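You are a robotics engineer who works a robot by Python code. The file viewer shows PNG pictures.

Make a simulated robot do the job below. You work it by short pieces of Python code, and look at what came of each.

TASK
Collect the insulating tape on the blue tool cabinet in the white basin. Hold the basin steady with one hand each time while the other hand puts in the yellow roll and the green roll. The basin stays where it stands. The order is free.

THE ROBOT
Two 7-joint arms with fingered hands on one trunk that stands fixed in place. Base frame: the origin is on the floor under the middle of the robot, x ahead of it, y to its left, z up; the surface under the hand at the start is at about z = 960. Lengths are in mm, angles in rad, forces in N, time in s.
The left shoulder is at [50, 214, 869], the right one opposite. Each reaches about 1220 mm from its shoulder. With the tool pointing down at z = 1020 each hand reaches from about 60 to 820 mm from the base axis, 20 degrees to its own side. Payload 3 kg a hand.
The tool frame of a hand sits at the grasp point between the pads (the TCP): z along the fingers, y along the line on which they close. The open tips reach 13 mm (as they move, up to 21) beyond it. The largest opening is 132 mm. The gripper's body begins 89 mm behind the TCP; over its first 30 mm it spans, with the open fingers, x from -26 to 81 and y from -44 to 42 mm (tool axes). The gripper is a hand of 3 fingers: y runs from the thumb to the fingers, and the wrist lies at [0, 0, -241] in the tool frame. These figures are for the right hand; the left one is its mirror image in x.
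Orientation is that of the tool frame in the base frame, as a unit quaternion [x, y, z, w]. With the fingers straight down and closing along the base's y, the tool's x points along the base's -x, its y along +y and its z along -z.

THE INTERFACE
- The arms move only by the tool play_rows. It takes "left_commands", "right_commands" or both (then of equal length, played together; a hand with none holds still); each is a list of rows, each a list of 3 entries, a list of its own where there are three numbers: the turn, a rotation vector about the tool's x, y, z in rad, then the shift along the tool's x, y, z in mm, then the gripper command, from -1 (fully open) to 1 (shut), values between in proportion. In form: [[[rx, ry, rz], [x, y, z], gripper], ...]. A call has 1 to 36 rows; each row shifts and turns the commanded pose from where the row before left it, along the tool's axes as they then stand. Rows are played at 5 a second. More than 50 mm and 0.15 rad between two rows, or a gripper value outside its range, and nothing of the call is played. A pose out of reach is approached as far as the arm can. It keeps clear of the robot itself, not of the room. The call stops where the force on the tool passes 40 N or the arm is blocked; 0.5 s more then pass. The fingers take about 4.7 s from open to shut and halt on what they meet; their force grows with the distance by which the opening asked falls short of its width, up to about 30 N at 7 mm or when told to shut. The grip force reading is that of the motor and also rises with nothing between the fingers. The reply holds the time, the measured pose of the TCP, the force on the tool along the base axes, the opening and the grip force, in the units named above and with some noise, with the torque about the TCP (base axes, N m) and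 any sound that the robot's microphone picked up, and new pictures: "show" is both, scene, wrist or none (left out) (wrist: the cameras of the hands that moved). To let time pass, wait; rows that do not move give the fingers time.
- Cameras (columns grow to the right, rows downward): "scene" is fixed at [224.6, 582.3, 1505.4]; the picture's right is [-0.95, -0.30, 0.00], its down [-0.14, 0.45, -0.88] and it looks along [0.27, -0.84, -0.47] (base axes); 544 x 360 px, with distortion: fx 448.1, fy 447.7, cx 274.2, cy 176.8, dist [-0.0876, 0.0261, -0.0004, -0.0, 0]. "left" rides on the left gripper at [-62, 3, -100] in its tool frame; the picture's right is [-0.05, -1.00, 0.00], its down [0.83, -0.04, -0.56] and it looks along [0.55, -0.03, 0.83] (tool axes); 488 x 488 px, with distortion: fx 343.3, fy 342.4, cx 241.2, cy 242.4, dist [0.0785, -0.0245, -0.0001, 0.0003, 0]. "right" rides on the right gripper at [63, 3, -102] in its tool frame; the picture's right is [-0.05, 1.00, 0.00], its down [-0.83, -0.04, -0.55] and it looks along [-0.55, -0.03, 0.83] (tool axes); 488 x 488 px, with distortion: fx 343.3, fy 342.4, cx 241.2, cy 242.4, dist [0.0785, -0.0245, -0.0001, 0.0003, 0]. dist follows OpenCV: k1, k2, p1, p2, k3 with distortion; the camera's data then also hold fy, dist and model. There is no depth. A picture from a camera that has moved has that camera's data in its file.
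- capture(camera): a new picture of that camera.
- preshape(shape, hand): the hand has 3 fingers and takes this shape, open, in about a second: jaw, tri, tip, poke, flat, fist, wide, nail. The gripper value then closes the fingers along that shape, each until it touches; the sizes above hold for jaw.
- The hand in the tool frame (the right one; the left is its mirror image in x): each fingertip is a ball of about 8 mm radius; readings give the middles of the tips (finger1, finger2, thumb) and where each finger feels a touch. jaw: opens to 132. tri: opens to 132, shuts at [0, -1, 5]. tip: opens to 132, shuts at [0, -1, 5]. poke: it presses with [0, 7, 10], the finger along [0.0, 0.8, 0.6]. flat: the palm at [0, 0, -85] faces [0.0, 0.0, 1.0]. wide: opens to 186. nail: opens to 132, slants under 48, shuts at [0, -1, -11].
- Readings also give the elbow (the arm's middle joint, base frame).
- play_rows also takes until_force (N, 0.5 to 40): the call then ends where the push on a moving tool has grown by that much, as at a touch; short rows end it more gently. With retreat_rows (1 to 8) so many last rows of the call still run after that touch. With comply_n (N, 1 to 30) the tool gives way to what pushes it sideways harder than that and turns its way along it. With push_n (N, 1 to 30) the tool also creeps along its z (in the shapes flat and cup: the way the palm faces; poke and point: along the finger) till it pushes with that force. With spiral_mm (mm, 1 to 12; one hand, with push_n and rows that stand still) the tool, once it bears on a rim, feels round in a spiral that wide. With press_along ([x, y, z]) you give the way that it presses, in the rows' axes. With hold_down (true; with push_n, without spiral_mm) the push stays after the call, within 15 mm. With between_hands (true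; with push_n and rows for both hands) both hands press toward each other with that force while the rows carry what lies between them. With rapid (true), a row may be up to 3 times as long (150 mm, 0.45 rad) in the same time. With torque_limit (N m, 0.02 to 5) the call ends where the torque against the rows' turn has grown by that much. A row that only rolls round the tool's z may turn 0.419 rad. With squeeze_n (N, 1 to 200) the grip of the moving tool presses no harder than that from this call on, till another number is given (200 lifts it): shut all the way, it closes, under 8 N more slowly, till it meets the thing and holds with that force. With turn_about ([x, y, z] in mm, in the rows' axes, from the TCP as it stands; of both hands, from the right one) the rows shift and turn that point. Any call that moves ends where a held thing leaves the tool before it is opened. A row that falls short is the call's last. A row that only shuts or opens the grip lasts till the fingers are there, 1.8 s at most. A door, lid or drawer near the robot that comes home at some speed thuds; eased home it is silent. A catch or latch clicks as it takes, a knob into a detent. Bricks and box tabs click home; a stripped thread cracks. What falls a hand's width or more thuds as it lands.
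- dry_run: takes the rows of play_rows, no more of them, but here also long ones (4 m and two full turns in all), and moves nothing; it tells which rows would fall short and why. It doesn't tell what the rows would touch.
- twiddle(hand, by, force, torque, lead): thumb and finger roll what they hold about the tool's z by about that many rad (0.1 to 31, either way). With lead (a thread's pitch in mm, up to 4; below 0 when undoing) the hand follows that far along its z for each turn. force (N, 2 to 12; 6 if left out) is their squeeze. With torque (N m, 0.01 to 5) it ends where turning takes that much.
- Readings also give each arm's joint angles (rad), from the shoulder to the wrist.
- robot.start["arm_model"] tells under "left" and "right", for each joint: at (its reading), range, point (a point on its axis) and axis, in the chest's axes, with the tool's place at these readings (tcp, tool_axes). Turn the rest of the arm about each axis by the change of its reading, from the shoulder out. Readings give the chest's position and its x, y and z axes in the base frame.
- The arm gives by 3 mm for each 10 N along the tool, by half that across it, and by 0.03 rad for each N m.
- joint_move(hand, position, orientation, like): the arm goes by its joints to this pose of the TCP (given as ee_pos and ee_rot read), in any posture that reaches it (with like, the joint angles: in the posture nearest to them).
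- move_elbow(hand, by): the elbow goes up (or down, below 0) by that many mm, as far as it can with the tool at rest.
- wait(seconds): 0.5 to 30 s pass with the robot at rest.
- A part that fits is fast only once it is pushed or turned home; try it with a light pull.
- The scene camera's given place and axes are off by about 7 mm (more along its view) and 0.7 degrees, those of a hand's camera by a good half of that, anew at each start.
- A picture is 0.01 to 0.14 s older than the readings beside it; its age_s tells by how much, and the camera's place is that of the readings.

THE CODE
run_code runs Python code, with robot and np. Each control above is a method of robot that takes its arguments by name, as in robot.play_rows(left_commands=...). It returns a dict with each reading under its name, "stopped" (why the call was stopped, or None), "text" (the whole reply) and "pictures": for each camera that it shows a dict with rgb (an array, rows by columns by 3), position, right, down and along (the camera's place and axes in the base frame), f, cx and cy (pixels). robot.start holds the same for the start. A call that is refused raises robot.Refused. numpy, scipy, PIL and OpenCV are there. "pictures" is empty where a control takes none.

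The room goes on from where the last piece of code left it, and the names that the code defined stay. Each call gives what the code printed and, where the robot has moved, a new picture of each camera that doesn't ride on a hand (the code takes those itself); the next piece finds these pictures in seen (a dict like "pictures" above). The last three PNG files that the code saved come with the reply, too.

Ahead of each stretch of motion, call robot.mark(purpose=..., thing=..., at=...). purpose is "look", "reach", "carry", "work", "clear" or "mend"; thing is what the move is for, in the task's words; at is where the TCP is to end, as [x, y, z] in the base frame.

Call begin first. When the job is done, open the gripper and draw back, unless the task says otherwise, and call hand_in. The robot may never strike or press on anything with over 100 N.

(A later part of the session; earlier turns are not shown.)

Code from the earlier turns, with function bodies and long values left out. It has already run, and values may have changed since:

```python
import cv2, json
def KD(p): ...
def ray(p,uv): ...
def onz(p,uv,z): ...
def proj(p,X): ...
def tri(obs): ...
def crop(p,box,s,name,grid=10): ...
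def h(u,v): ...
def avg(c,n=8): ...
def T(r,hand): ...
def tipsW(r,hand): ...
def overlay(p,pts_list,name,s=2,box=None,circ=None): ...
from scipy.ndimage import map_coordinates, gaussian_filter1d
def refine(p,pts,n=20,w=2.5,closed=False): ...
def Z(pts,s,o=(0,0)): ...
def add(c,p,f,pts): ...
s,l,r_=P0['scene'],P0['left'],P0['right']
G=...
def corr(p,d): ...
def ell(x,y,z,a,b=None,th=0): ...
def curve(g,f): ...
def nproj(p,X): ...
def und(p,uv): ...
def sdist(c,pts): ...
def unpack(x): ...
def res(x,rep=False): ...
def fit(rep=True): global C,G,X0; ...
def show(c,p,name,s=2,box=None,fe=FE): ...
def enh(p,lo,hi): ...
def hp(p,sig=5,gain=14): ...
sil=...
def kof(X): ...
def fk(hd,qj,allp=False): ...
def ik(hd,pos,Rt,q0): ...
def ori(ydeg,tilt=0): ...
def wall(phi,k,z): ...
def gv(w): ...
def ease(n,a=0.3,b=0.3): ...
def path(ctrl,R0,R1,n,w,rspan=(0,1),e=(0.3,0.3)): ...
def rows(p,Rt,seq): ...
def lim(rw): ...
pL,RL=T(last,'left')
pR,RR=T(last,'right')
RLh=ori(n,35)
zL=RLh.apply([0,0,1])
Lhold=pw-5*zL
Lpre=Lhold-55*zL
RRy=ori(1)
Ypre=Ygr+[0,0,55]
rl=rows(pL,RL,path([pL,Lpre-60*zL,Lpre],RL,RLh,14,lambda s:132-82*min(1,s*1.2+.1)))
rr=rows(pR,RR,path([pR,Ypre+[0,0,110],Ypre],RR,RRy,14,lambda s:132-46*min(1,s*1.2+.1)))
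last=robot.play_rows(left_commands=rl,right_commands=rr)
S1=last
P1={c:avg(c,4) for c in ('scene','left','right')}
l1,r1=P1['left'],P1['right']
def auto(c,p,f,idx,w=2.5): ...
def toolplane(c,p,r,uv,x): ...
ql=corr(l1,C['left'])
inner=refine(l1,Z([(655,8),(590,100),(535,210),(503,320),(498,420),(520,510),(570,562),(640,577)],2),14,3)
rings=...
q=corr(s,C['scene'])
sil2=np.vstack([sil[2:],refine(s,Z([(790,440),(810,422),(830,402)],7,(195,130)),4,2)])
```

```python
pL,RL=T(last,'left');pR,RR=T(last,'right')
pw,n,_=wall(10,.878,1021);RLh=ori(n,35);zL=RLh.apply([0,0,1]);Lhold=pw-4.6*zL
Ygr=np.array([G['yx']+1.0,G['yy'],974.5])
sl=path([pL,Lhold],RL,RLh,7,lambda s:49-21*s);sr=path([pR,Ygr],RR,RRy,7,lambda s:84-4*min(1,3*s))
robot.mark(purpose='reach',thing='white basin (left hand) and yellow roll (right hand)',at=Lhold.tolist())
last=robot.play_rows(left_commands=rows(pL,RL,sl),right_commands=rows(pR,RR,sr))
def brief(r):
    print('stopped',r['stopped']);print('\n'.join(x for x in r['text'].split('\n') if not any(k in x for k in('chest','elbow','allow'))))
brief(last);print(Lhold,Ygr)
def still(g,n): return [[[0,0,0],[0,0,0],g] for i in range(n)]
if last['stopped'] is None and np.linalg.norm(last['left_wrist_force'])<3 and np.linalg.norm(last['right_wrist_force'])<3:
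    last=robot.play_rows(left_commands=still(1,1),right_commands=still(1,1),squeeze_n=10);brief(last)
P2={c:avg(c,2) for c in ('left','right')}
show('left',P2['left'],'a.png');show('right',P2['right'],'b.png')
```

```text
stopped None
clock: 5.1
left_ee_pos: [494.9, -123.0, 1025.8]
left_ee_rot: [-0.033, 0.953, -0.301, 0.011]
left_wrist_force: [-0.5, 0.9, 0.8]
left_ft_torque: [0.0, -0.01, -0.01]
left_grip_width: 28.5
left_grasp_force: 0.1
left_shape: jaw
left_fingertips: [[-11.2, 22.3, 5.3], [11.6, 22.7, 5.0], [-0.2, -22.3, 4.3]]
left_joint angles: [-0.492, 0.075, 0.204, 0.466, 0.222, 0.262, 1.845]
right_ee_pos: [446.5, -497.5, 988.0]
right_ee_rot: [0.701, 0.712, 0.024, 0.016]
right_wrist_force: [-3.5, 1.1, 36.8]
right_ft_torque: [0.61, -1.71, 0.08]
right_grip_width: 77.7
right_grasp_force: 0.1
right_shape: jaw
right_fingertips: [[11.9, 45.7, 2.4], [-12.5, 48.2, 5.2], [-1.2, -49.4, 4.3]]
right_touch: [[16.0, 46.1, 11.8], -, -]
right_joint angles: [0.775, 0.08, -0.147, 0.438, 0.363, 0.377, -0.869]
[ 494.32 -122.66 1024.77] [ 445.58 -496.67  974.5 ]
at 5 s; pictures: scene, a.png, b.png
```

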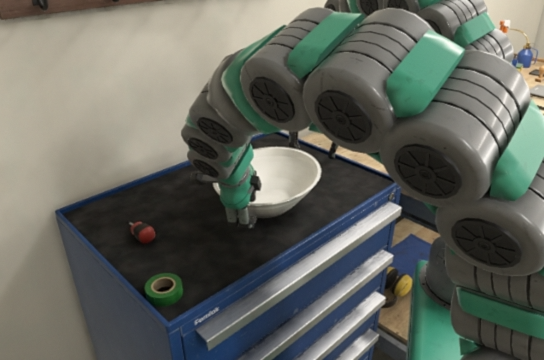

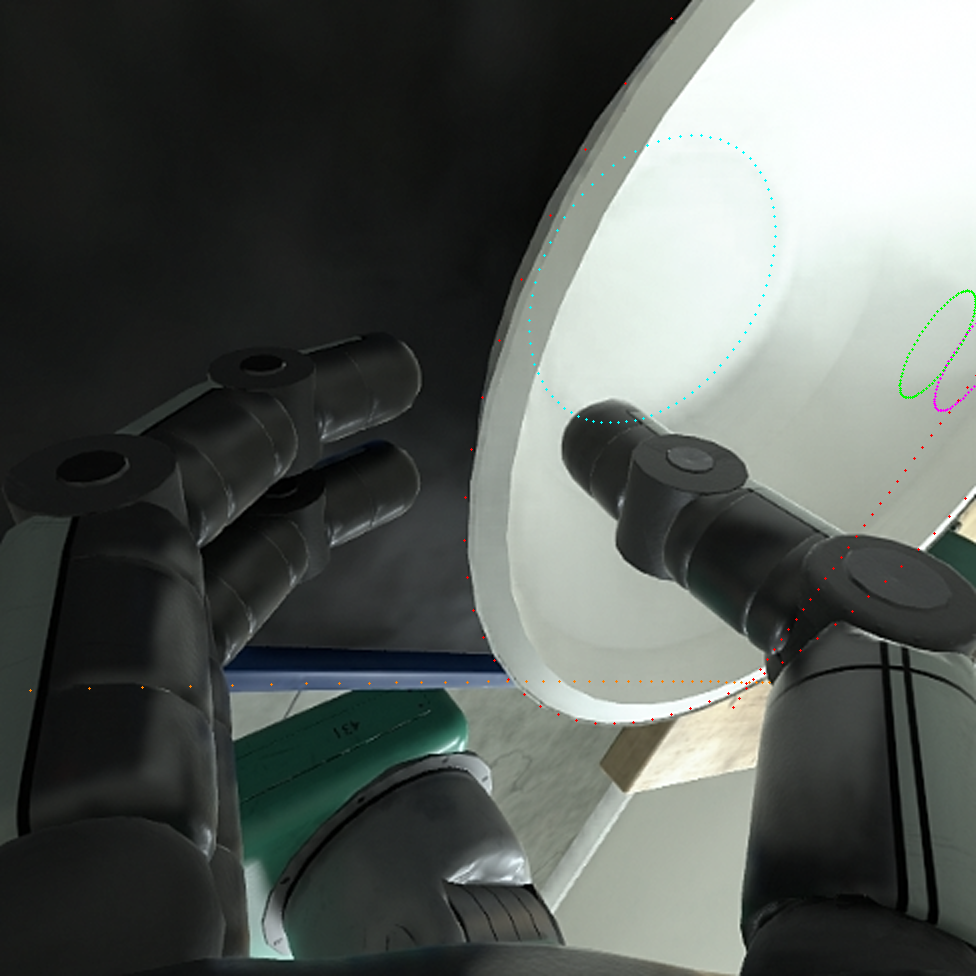

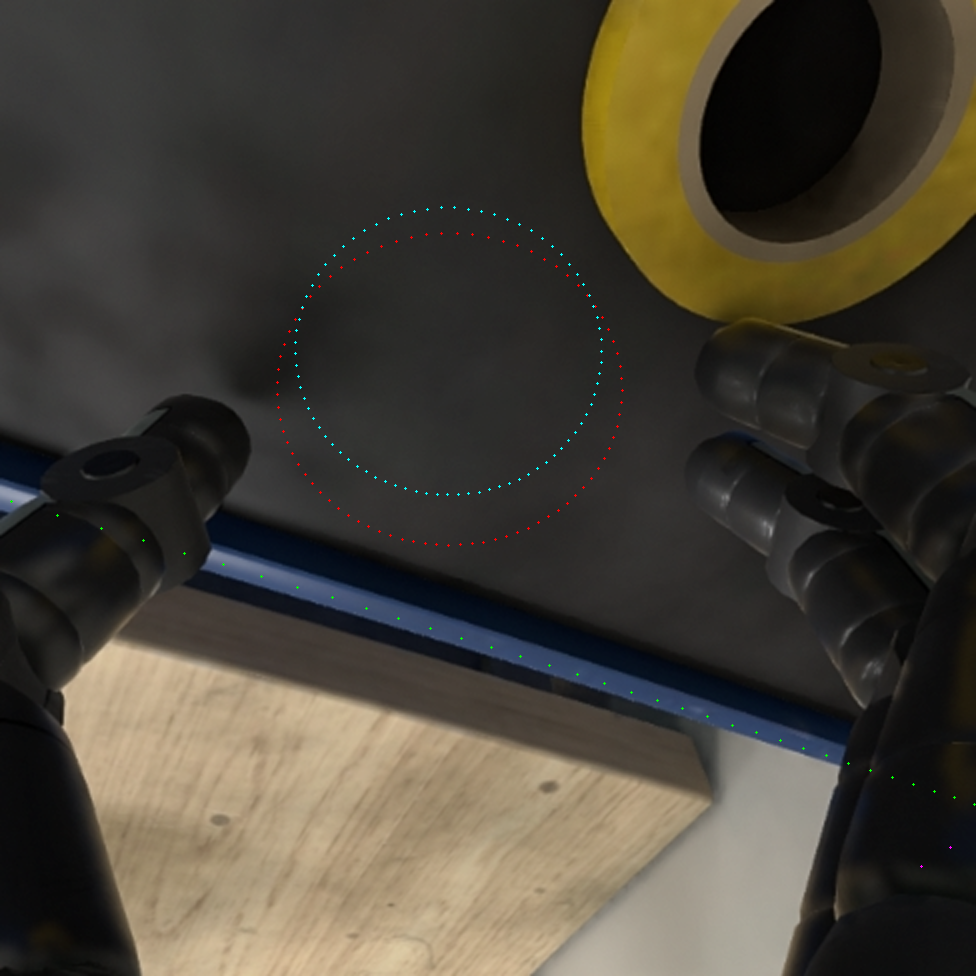

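```python
S2=last
r2=avg('right',3);s2=avg('scene',3);q2=corr(r2,C['right'])
def fitc(X):
    A=np.c_[2*X[:,:2],np.ones(len(X))];so=np.linalg.lstsq(A,(X[:,:2]**2).sum(1),rcond=None)[0];rad=np.sqrt(so[2]+so[0]**2+so[1]**2)
    return so[:2],rad,np.std(np.linalg.norm(X[:,:2]-so[:2],axis=1))
core=refine(r2,Z([(735,8),(695,70),(678,140),(695,210),(740,252),(800,261),(870,232),(935,168),(968,105)],2),20,3)
outer=refine(r2,Z([(615,235),(650,285),(700,316)],2),5,3);outer=np.vstack([outer,refine(r2,Z([(810,320),(880,291),(965,228)],2),6,3)])
core1=refine(r1,Z([(480,236),(540,258),(562,316),(540,375),(482,397),(422,375),(398,316),(422,260)],2),20,2,True)
for z in (974,976,978):
    print(z,fitc(onz(q2,core,z)),fitc(onz(q2,outer,z)),fitc(onz(corr(r1,C['right']),core1,z)))
print(tipsW(last,'right'))
show('scene',s2,'a.png');overlay(r2,[core,outer],'b.png')
```

```text
974 (array([ 502.51, -452.06]), np.float64(21.208805632468327), np.float64(0.14061621031221758)) (array([ 502.04, -450.73]), np.float64(33.2775250578194), np.float64(0.11591515357023564)) (array([ 444.63, -497.39]), np.float64(20.80925177232999), np.float64(0.05784726614946124))
976 (array([ 501.53, -451.84]), np.float64(20.844649602110458), np.float64(0.13820182442749146)) (array([ 501.08, -450.53]), np.float64(32.706148638288965), np.float64(0.11392488580531983)) (array([ 444.67, -496.65]), np.float64(20.561973694775226), np.float64(0.057159862252304766))
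978 (array([ 500.55, -451.61]), np.float64(20.480493571751953), np.float64(0.13578743854273248)) (array([ 500.11, -450.32]), np.float64(32.13477221872602), np.float64(0.1119346180404354)) (array([ 444.7 , -495.91]), np.float64(20.31469561721041), np.float64(0.056472458355130505))
[[ 492.07 -484.88  988.32]
 [ 495.11 -509.2   985.4 ]
 [ 397.45 -499.4   980.9 ]]
at 5 s; pictures: a.png, b.png
```

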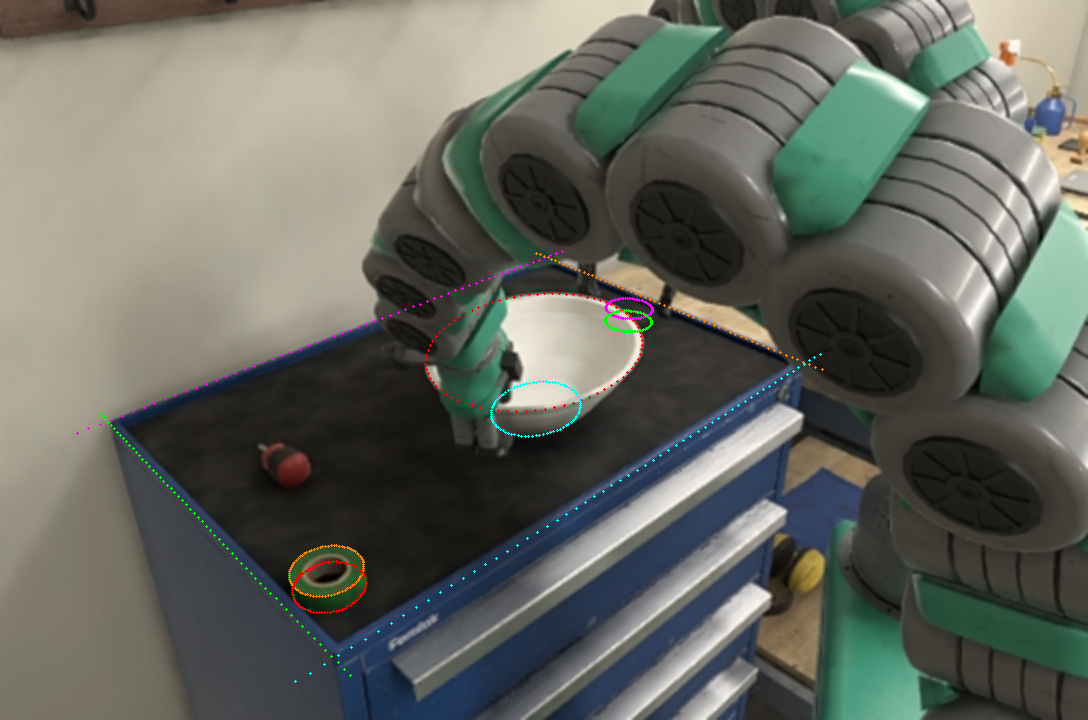

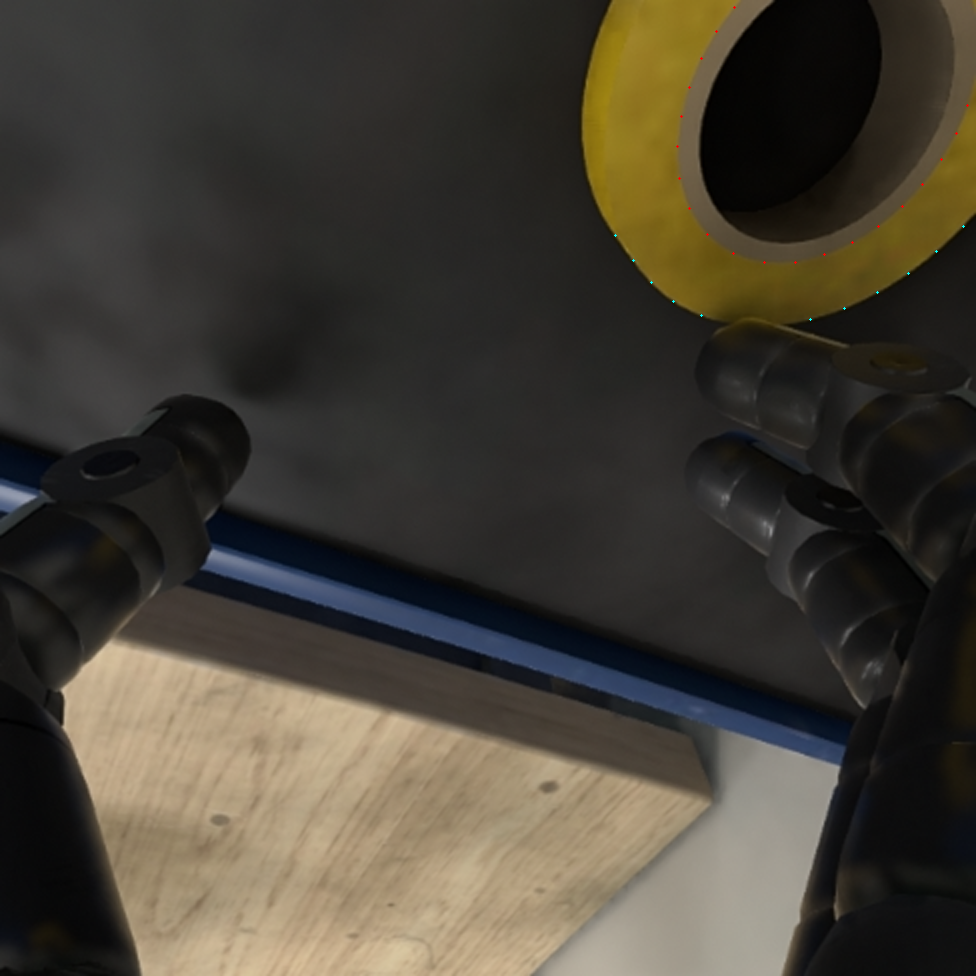

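```python
def cmdpose(hd,r):
    d=robot.dry_run(**{hd+'_commands':still(0,1)});W=np.array(d[hd+' fingertips at the last pose, as now bent (base frame)']);A=np.array(r[hd+'_fingertips'])
    return W
print(cmdpose('right',last),Ygr+RRy.apply(np.array(last['right_fingertips'])))
Y2=np.array([500.3,-451.2,977.0]);Y2pre=Y2+[0,0,32]
st=Ygr.copy()
sr=path([st,st+[0,0,48],st+[5,5,50],Y2pre+[0,0,14],Y2pre],RRy,RRy,8,lambda s:80 if s<.3 else 88)
rr=rows(st,RRy,sr);print([x[0] for x in sr]);print(robot.dry_run(right_commands=rr)['text'])
```

```text
[[ 491. -484.  972.]
 [ 493. -508.  969.]
 [ 396. -498.  970.]] [[ 491.06 -483.97  972.1 ]
 [ 493.99 -508.32  969.3 ]
 [ 396.21 -498.73  970.2 ]]
[array([ 445.59, -496.65,  978.47]), array([ 445.97, -496.3 ,  990.36]), array([ 449.8 , -492.98, 1008.54]), array([ 461.66, -482.99, 1018.75]), array([ 476.23, -470.92, 1020.3 ]), array([ 490.77, -458.98, 1017.55]), array([ 499.02, -452.24, 1012.49]), array([ 500.3, -451.2, 1009. ])]
every row is in reach
right fingertips at the last pose, as now bent (base frame): [[545.0, -439.0, 1007.0], [548.0, -463.0, 1004.0], [451.0, -452.0, 1005.0]]
at 5 s; pictures: scene
```

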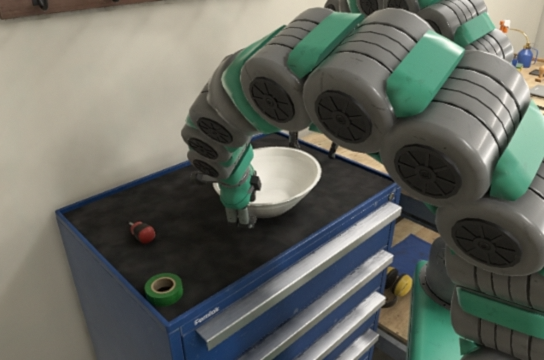

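```python
robot.mark(purpose='mend',thing='yellow roll',at=Y2.tolist())
last=robot.play_rows(left_commands=still(1,len(rr)),right_commands=rr,squeeze_n=10);brief(last)
G['yx'],G['yy']=Y2[:2]
P3={c:avg(c,2) for c in ('left','right')}
show('left',P3['left'],'a.png');show('right',P3['right'],'b.png')
```

```text
stopped stopped in row 2 (right hand): the force on the tool passed its limit at 41 N (the readings are from after the stop); the commanded pose is now the measured one
clock: 5.8
left_ee_pos: [495.3, -123.1, 1025.5]
left_ee_rot: [-0.034, 0.953, -0.302, 0.011]
left_wrist_force: [0.5, -0.6, -0.1]
left_ft_torque: [0.02, -0.01, 0.01]
left_grip_width: 12.3
left_grasp_force: 0.0
left_shape: jaw
left_fingertips: [[-11.8, 14.1, 5.1], [10.8, 13.9, 5.3], [0.2, -16.9, 4.3]]
left_joint angles: [-0.494, 0.075, 0.204, 0.466, 0.222, 0.262, 1.847]
right_ee_pos: [448.0, -496.9, 986.8]
right_ee_rot: [0.701, 0.713, 0.029, 0.019]
right_wrist_force: [-0.4, 0.1, 0.3]
right_ft_torque: [0.0, -0.01, 0.02]
right_grip_width: 84.4
right_grasp_force: 0.0
right_shape: jaw
right_fingertips: [[12.2, 49.8, 8.7], [-12.2, 46.9, 5.4], [-0.2, -48.4, 3.9]]
right_joint angles: [0.773, 0.08, -0.138, 0.44, 0.36, 0.372, -0.874]
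stops so far: 1, the hardest at 41 N
stopped in row 2 (right hand): the force on the tool passed its limit at 41 N (the readings are from after the stop); the commanded pose is now the measured one
at 6 s; hardest force stop 41 N; pictures: scene, a.png, b.png
```

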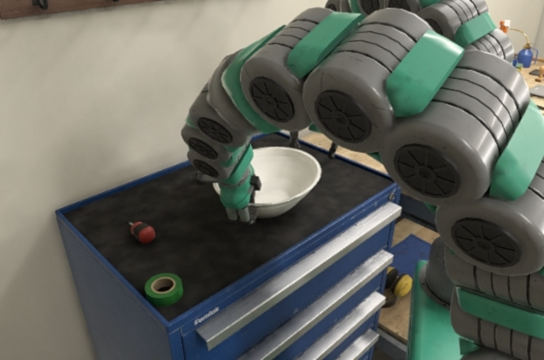

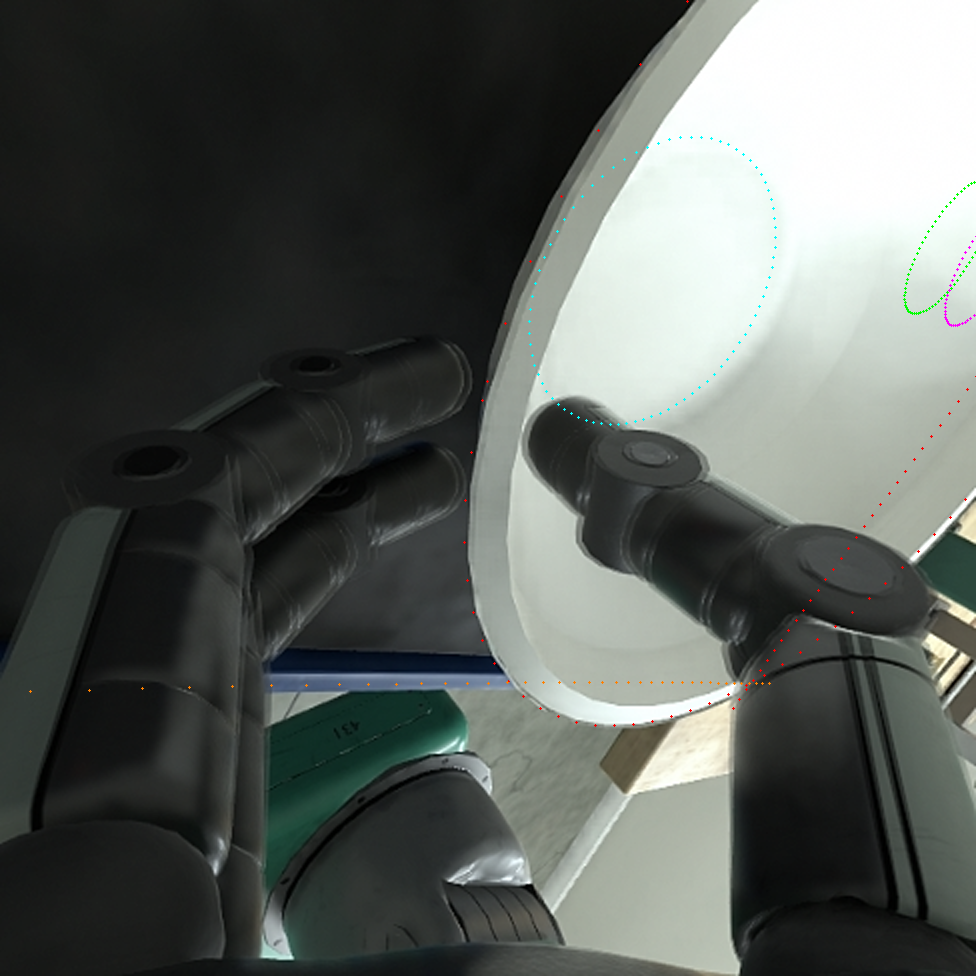

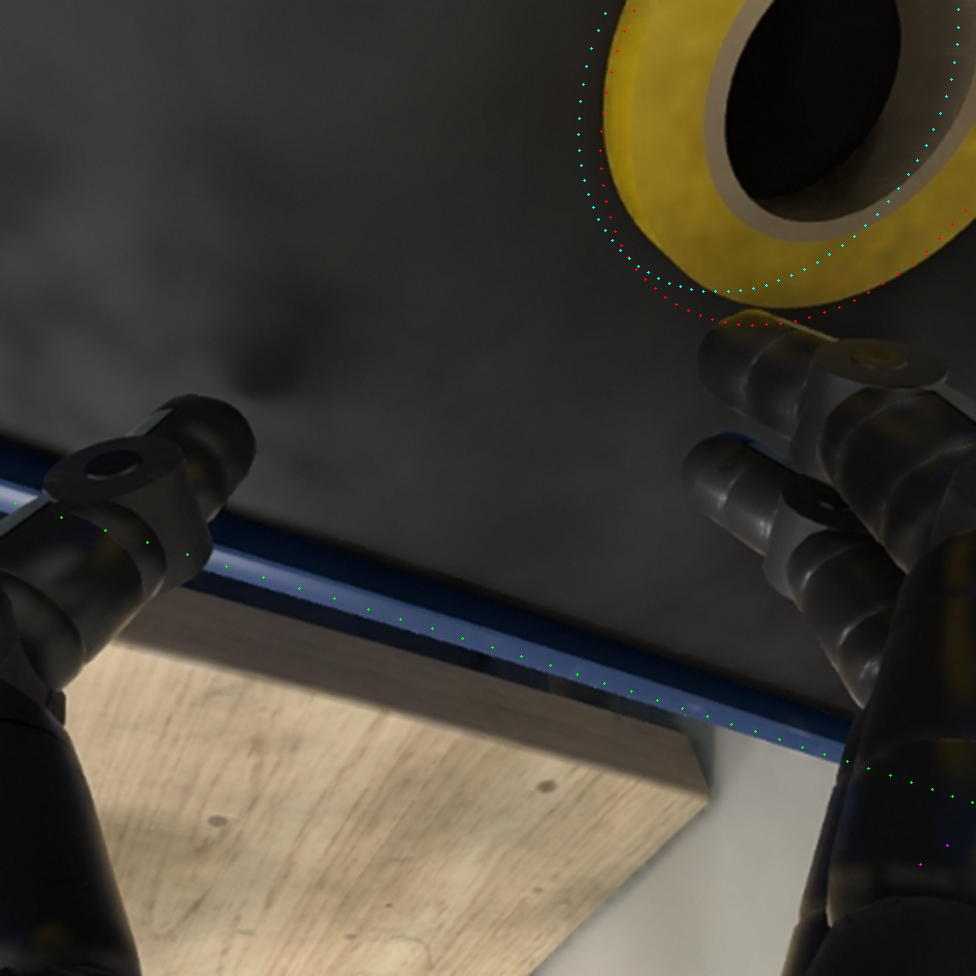

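```python
def core_fit(c,p,guess,z,rad=20.3,w=12):
    q=corr(p,C[c]);cen=np.array(guess[:2],float)
    # march outward from the middle to the first saturated tape colour
    hsv=cv2.cvtColor(p['rgb'],cv2.COLOR_RGB2HSV).astype(float);rgb=p['rgb'].astype(float)
    for it in range(3):
        pts=[]
        for a in np.linspace(0,2*np.pi,48,endpoint=False):
            rs=np.arange(10,30,.1);X=np.c_[cen[0]+rs*np.cos(a),cen[1]+rs*np.sin(a),rs*0+z];uv=proj(q,X)
            if uv.min()<2 or uv.max()>485: continue
            v=np.stack([map_coordinates(rgb[...,k],[uv[:,1],uv[:,0]],order=1) for k in range(3)],1)
            m=((v[:,1]-v[:,2])/(v[:,1]+10)>0.45)&(v[:,1]>50) if c=='right' else ((v[:,1]-v[:,0])/(v[:,1]+10)>0.22)&(v[:,1]>40)
            if m.any() and not m[0]: pts.append(X[m.argmax()])
        pts=np.array(pts);cen,rr_,sd=fitc(pts)
    return cen,rr_,sd,len(pts)
cf=core_fit('right',avg('right',1),[503,-448],979);print(cf)
Y2=np.array([*cf[0],977.5]);Y2pre=Y2+[0,0,30]
pR,RR=T(last,'right')
sr=path([pR,pR+[0,-3,36],pR+[5,3,38],Y2pre+[0,0,14],Y2pre],RR,RRy,8,88)
rr=rows(pR,RR,sr)
robot.mark(purpose='mend',thing='yellow roll',at=Y2.tolist())
last=robot.play_rows(left_commands=still(1,len(rr)),right_commands=rr,squeeze_n=10);brief(last)
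P3={c:avg(c,2) for c in ('left','right')}
for z in (976,979): print(core_fit('right',P3['right'],Y2,z))
G['yx'],G['yy']=Y2[:2];G['z0']=960
show('left',P3['left'],'a.png');show('right',P3['right'],'b.png')
```

```text
(array([ 503.13, -447.97]), np.float64(20.277105851413857), np.float64(0.02873509337163743), 22)
stopped None
clock: 8.1
left_ee_pos: [495.2, -123.3, 1025.4]
left_ee_rot: [-0.034, 0.953, -0.302, 0.011]
left_wrist_force: [0.3, 0.0, 0.6]
left_ft_torque: [-0.01, -0.01, 0.06]
left_grip_width: 0.6
left_grasp_force: 10.7
left_shape: jaw
left_fingertips: [[-12.4, 6.2, 5.5], [11.1, 6.1, 5.6], [0.0, -9.3, 3.7]]
left_touch: [[-11.7, 0.9, 3.8], [11.2, 0.3, 4.0], [0.3, -1.7, 4.4]]
left_joint angles: [-0.494, 0.075, 0.204, 0.466, 0.223, 0.262, 1.847]
right_ee_pos: [502.3, -447.6, 1008.8]
right_ee_rot: [0.701, 0.713, -0.004, 0.0]
right_wrist_force: [-0.2, 0.3, -0.6]
right_ft_torque: [0.01, 0.03, 0.0]
right_grip_width: 85.1
right_grasp_force: 0.1
right_shape: jaw
right_fingertips: [[11.8, 51.7, 5.7], [-11.1, 52.4, 5.4], [0.6, -53.0, 3.6]]
right_joint angles: [0.702, 0.098, -0.215, 0.384, 0.415, 0.436, -0.7]
stops so far: 1, the hardest at 41 N
(array([ 503.5 , -448.36]), np.float64(20.80220842898082), np.float64(0.07205195316636656), 48)
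(array([ 503.61, -446.97]), np.float64(20.33552413278644), np.float64(0.06602357410556099), 48)
at 8 s; pictures: scene, a.png, b.png
```

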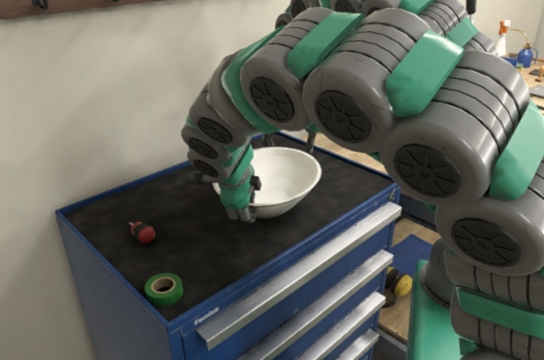

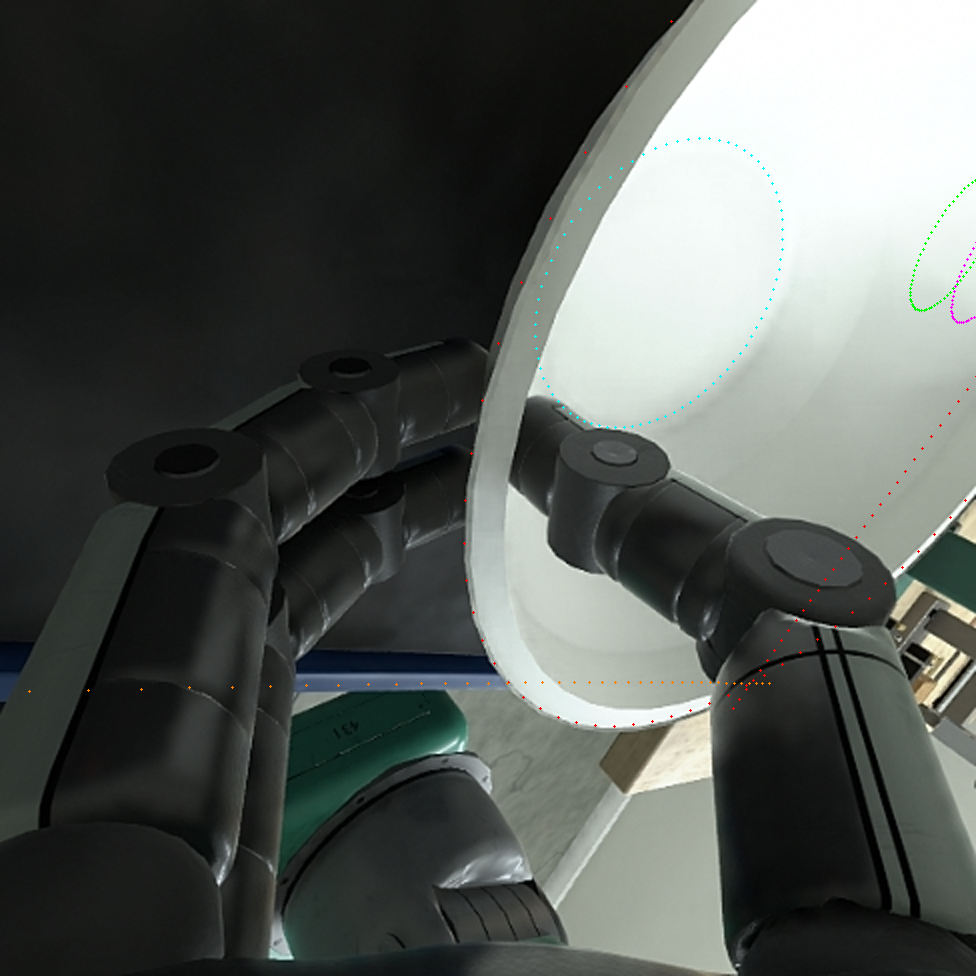

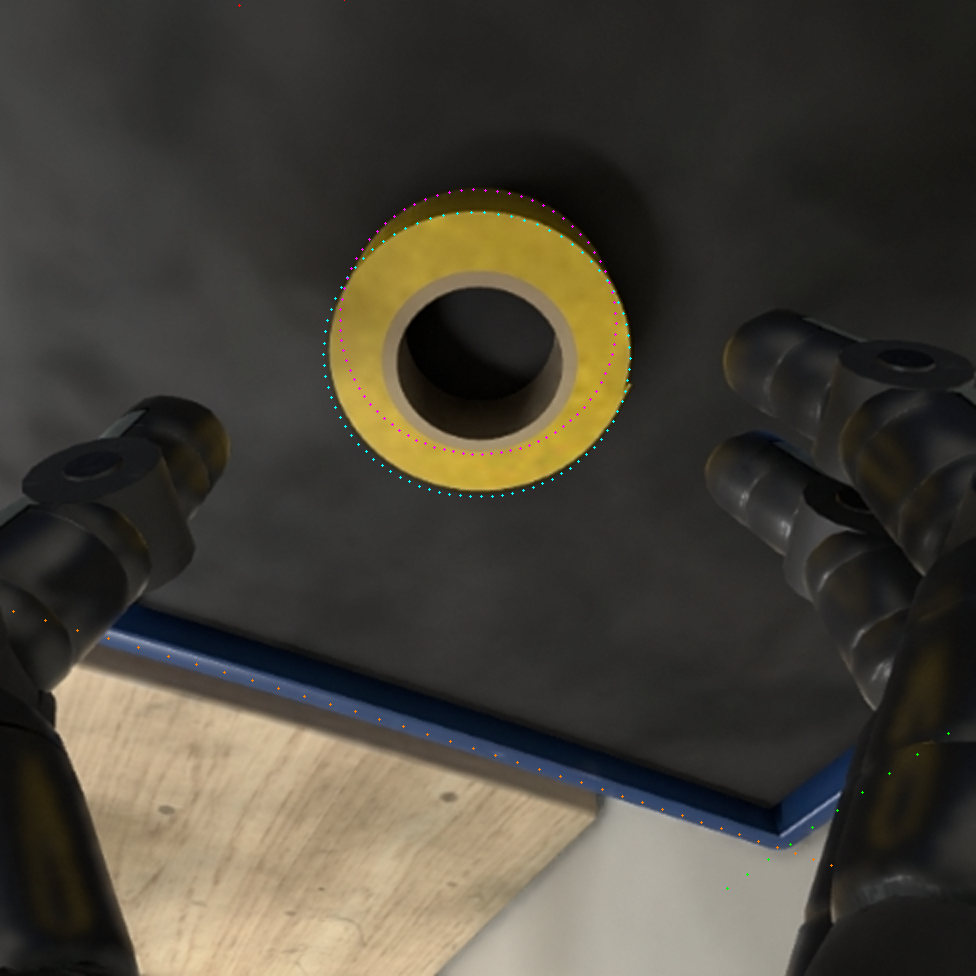

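```python
cf=core_fit('right',avg('right',1),Y2,978.5);print(cf)
assert np.linalg.norm(cf[0]-Y2[:2])<3
pR,RR=T(last,'right');Yg=np.array([cf[0][0]-.3,cf[0][1],977.3])
robot.mark(purpose='reach',thing='yellow roll',at=Yg.tolist())
last=robot.play_rows(right_commands=rows(pR,RR,path([pR,Yg],RR,RR,4,lambda s:88-10*s)),until_force=6);brief(last)
if last['stopped'] is None and np.linalg.norm(last['right_wrist_force'])<3:
    last=robot.play_rows(right_commands=still(1,1),squeeze_n=10);brief(last)
P4={c:avg(c,2) for c in ('right',)}
show('right',P4['right'],'b.png')
```

```text
(array([ 503.59, -447.22]), np.float64(20.41885871641418), np.float64(0.06653106863272669), 48)
stopped None
clock: 9.8
left_ee_pos: [495.2, -123.3, 1025.4]
left_ee_rot: [-0.034, 0.953, -0.302, 0.011]
left_wrist_force: [-0.7, 0.1, -1.1]
left_ft_torque: [-0.02, 0.0, 0.02]
left_grip_width: 0.6
left_grasp_force: 9.8
left_shape: jaw
left_fingertips: [[-12.4, 6.2, 5.5], [11.1, 6.1, 5.6], [0.0, -9.3, 3.7]]
left_touch: [[-12.8, 0.6, 4.0], [11.2, -0.3, 3.9], [1.0, -2.0, 3.9]]
left_joint angles: [-0.494, 0.075, 0.204, 0.466, 0.223, 0.262, 1.847]
right_ee_pos: [504.2, -447.7, 977.3]
right_ee_rot: [0.701, 0.713, -0.004, 0.0]
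right_wrist_force: [0.3, 0.0, 0.6]
right_ft_torque: [0.0, 0.0, 0.01]
right_grip_width: 78.1
right_grasp_force: 0.1
right_shape: jaw
right_fingertips: [[12.0, 47.8, 4.7], [-12.1, 46.8, 4.6], [0.0, -47.3, 4.3]]
right_joint angles: [0.675, 0.108, -0.213, 0.403, 0.421, 0.403, -0.707]
stops so far: 1, the hardest at 41 N
stopped None
clock: 11.6
left_ee_pos: [495.1, -123.3, 1025.4]
left_ee_rot: [-0.034, 0.953, -0.302, 0.011]
left_wrist_force: [1.7, -0.3, 0.0]
left_mean force: [0.12, 0.08, 0.12]
left_ft_torque: [0.02, -0.01, 0.01]
left_grip_width: 0.6
left_grasp_force: 10.6
left_shape: jaw
left_fingertips: [[-12.4, 6.2, 5.5], [11.1, 6.1, 5.6], [0.0, -9.3, 3.7]]
left_touch: [[-12.5, 0.3, 3.9], [11.1, 0.4, 4.3], [-0.3, -2.4, 4.0]]
left_joint angles: [-0.494, 0.075, 0.204, 0.466, 0.223, 0.262, 1.847]
right_ee_pos: [503.9, -447.5, 977.3]
right_ee_rot: [0.701, 0.713, -0.004, 0.0]
right_wrist_force: [-0.1, 0.2, -0.3]
right_mean force: [-0.19, 0.32, 0.0]
right_ft_torque: [-0.01, 0.01, 0.02]
right_grip_width: 53.6
right_grasp_force: 10.1
right_shape: jaw
right_fingertips: [[11.5, 35.2, 4.3], [-13.0, 34.5, 5.5], [0.5, -35.5, 4.2]]
right_touch: [[11.0, 28.7, 5.4], [-8.8, 29.1, 5.1], [1.4, -29.7, 3.7]]
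right_joint angles: [0.675, 0.108, -0.213, 0.403, 0.421, 0.403, -0.707]
stops so far: 1, the hardest at 41 N
at 12 s; pictures: scene, b.png
```

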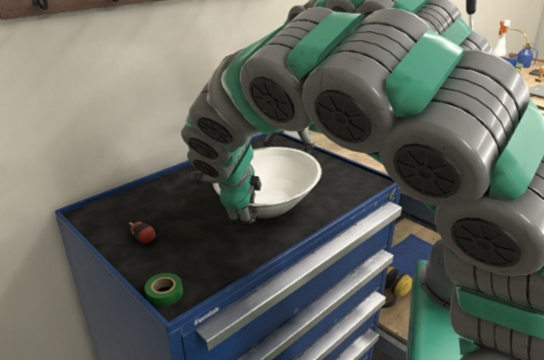

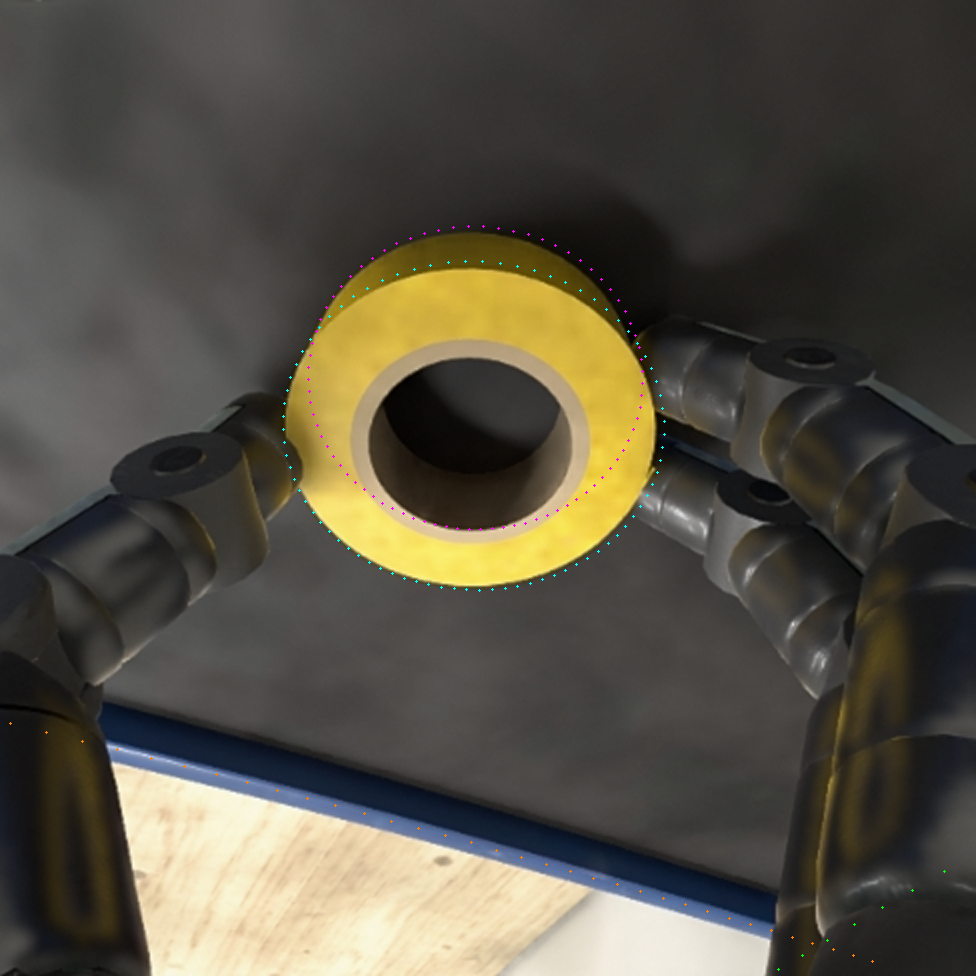

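```python
A=np.array([np.cos(G['bth']),np.sin(G['bth']),0]);BC=np.array([G['bx'],G['by'],0])
pR,RR=T(last,'right');Yp=BC-31.5*A+[0,0,993]
sr=path([pR,pR+[0,-5,150],pR+[-3,40,150],Yp+[0,0,160],Yp],RR,RR,13,0)
print(np.array([x[0] for x in sr]).round());rr=rows(pR,RR,sr);print(lim(rr));d=robot.dry_run(right_commands=rr);print(d['text'])
assert 'every row is in reach' in d['text']
assert all(p[2]>1075 for p,_,_ in sr if -422<p[1]<-350)
robot.mark(purpose='carry',thing='yellow roll',at=(Yp-[0,0,12]).tolist())
last=robot.play_rows(right_commands=rr);brief(last)
P5={c:avg(c,2) for c in ('left','right')};S5=last
show('left',P5['left'],'a.png',fe=['rim','bbot']);show('right',P5['right'],'b.png',fe=['rim','bbot'])
```

```text
[[ 504. -448.  982.]
 [ 504. -448.  997.]
 [ 504. -447. 1022.]
 [ 503. -442. 1057.]
 [ 502. -425. 1092.]
 [ 499. -394. 1113.]
 [ 496. -355. 1115.]
 [ 493. -320. 1100.]
 [ 491. -295. 1070.]
 [ 490. -283. 1038.]
 [ 490. -279. 1013.]
 [ 490. -279.  998.]
 [ 490. -279.  993.]]
(np.float64(0.0), np.float64(38.6))
every row is in reach
right fingertips at the last pose, as now bent (base frame): [[524.0, -266.0, 988.0], [524.0, -290.0, 988.0], [454.0, -279.0, 990.0]]
stopped None
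clock: 14.6
left_ee_pos: [495.2, -123.3, 1025.5]
left_ee_rot: [-0.034, 0.953, -0.302, 0.011]
left_wrist_force: [0.0, -0.3, -0.4]
left_ft_torque: [-0.01, -0.04, 0.04]
left_grip_width: 0.6
left_grasp_force: 10.3
left_shape: jaw
left_fingertips: [[-12.4, 6.2, 5.5], [11.1, 6.1, 5.6], [0.0, -9.3, 3.7]]
left_touch: [[-12.2, 0.9, 4.4], [11.4, 0.5, 4.1], [0.2, -1.8, 3.5]]
left_joint angles: [-0.494, 0.075, 0.204, 0.466, 0.223, 0.262, 1.847]
right_ee_pos: [490.9, -279.3, 992.6]
right_ee_rot: [0.701, 0.713, -0.003, -0.003]
right_wrist_force: [-1.0, -1.1, 0.4]
right_ft_torque: [-0.04, 0.0, -0.01]
right_grip_width: 53.8
right_grasp_force: 9.9
right_shape: jaw
right_fingertips: [[11.5, 35.2, 4.3], [-13.0, 34.5, 5.5], [0.5, -35.5, 4.2]]
right_touch: [[11.8, 28.4, 4.6], [-9.2, 27.6, 4.3], [1.9, -30.4, 3.7]]
right_joint angles: [0.4, 0.04, -0.312, 0.452, 0.649, 0.422, -0.559]
stops so far: 1, the hardest at 41 N
at 15 s; pictures: scene, a.png, b.png
```

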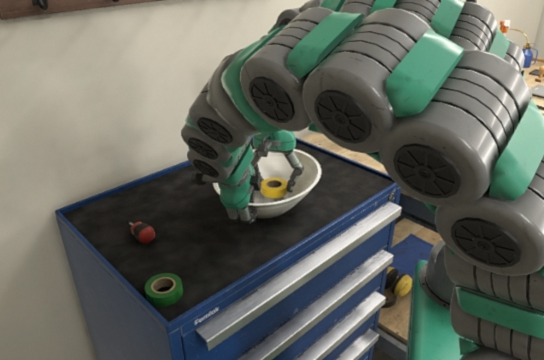

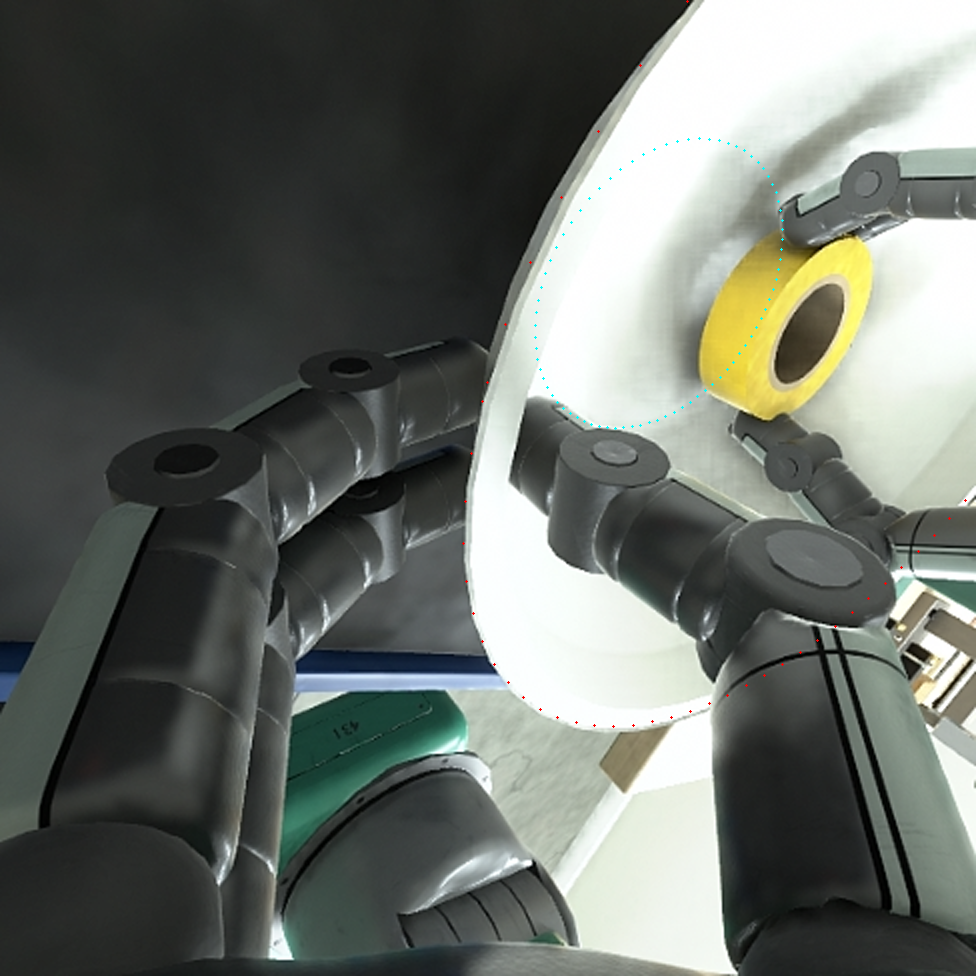

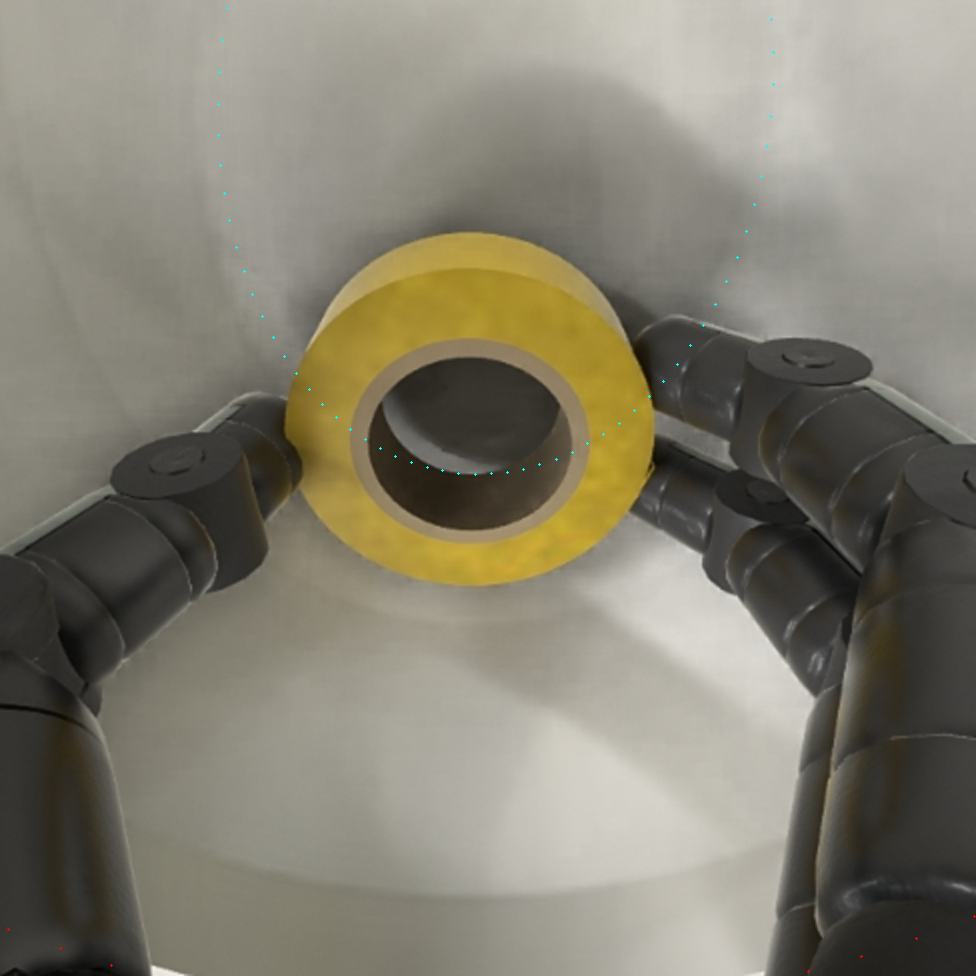

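```python
last=robot.play_rows(right_commands=[[[0,0,0],[0,0,d],1] for d in (4,4,2,2,1.5,1.5,1.5)],until_force=2.0);brief(last)
P6={c:avg(c,2) for c in ('left','right')}
show('left',P6['left'],'a.png',fe=['rim','bbot']);show('right',P6['right'],'b.png',fe=['rim','bbot'])
```

```text
stopped stopped in row 6 (right hand): the force on the tool changed by as much as was asked; the commanded pose now lies on the row's line, as far along as the tool got
clock: 16.3
left_ee_pos: [494.5, -122.7, 1024.3]
left_ee_rot: [-0.034, 0.953, -0.302, 0.011]
left_wrist_force: [-0.7, 0.7, 0.6]
left_ft_torque: [0.01, 0.05, -0.01]
left_grip_width: 0.6
left_grasp_force: 10.3
left_shape: jaw
left_fingertips: [[-12.4, 6.2, 5.5], [11.1, 6.1, 5.6], [0.0, -9.3, 3.7]]
left_touch: [[-11.7, 1.5, 3.2], [11.1, -0.4, 4.0], [-0.8, -1.8, 3.9]]
left_joint angles: [-0.494, 0.075, 0.204, 0.466, 0.223, 0.26, 1.845]
right_ee_pos: [489.6, -279.2, 982.6]
right_ee_rot: [0.701, 0.713, -0.003, -0.003]
right_wrist_force: [0.9, 0.4, 0.1]
right_ft_torque: [-0.02, 0.04, 0.02]
right_grip_width: 53.8
right_grasp_force: 9.9
right_shape: jaw
right_fingertips: [[11.5, 35.2, 4.3], [-13.0, 34.5, 5.5], [0.5, -35.5, 4.2]]
right_touch: [[10.6, 29.4, 5.2], [-8.3, 28.8, 5.9], [0.1, -30.1, 3.7]]
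right_joint angles: [0.386, 0.045, -0.309, 0.459, 0.651, 0.408, -0.564]
stops so far: 1, the hardest at 41 N
stopped in row 6 (right hand): the force on the tool changed by as much as was asked; the commanded pose now lies on the row's line, as far along as the tool got
at 16 s; pictures: scene, a.png, b.png
```

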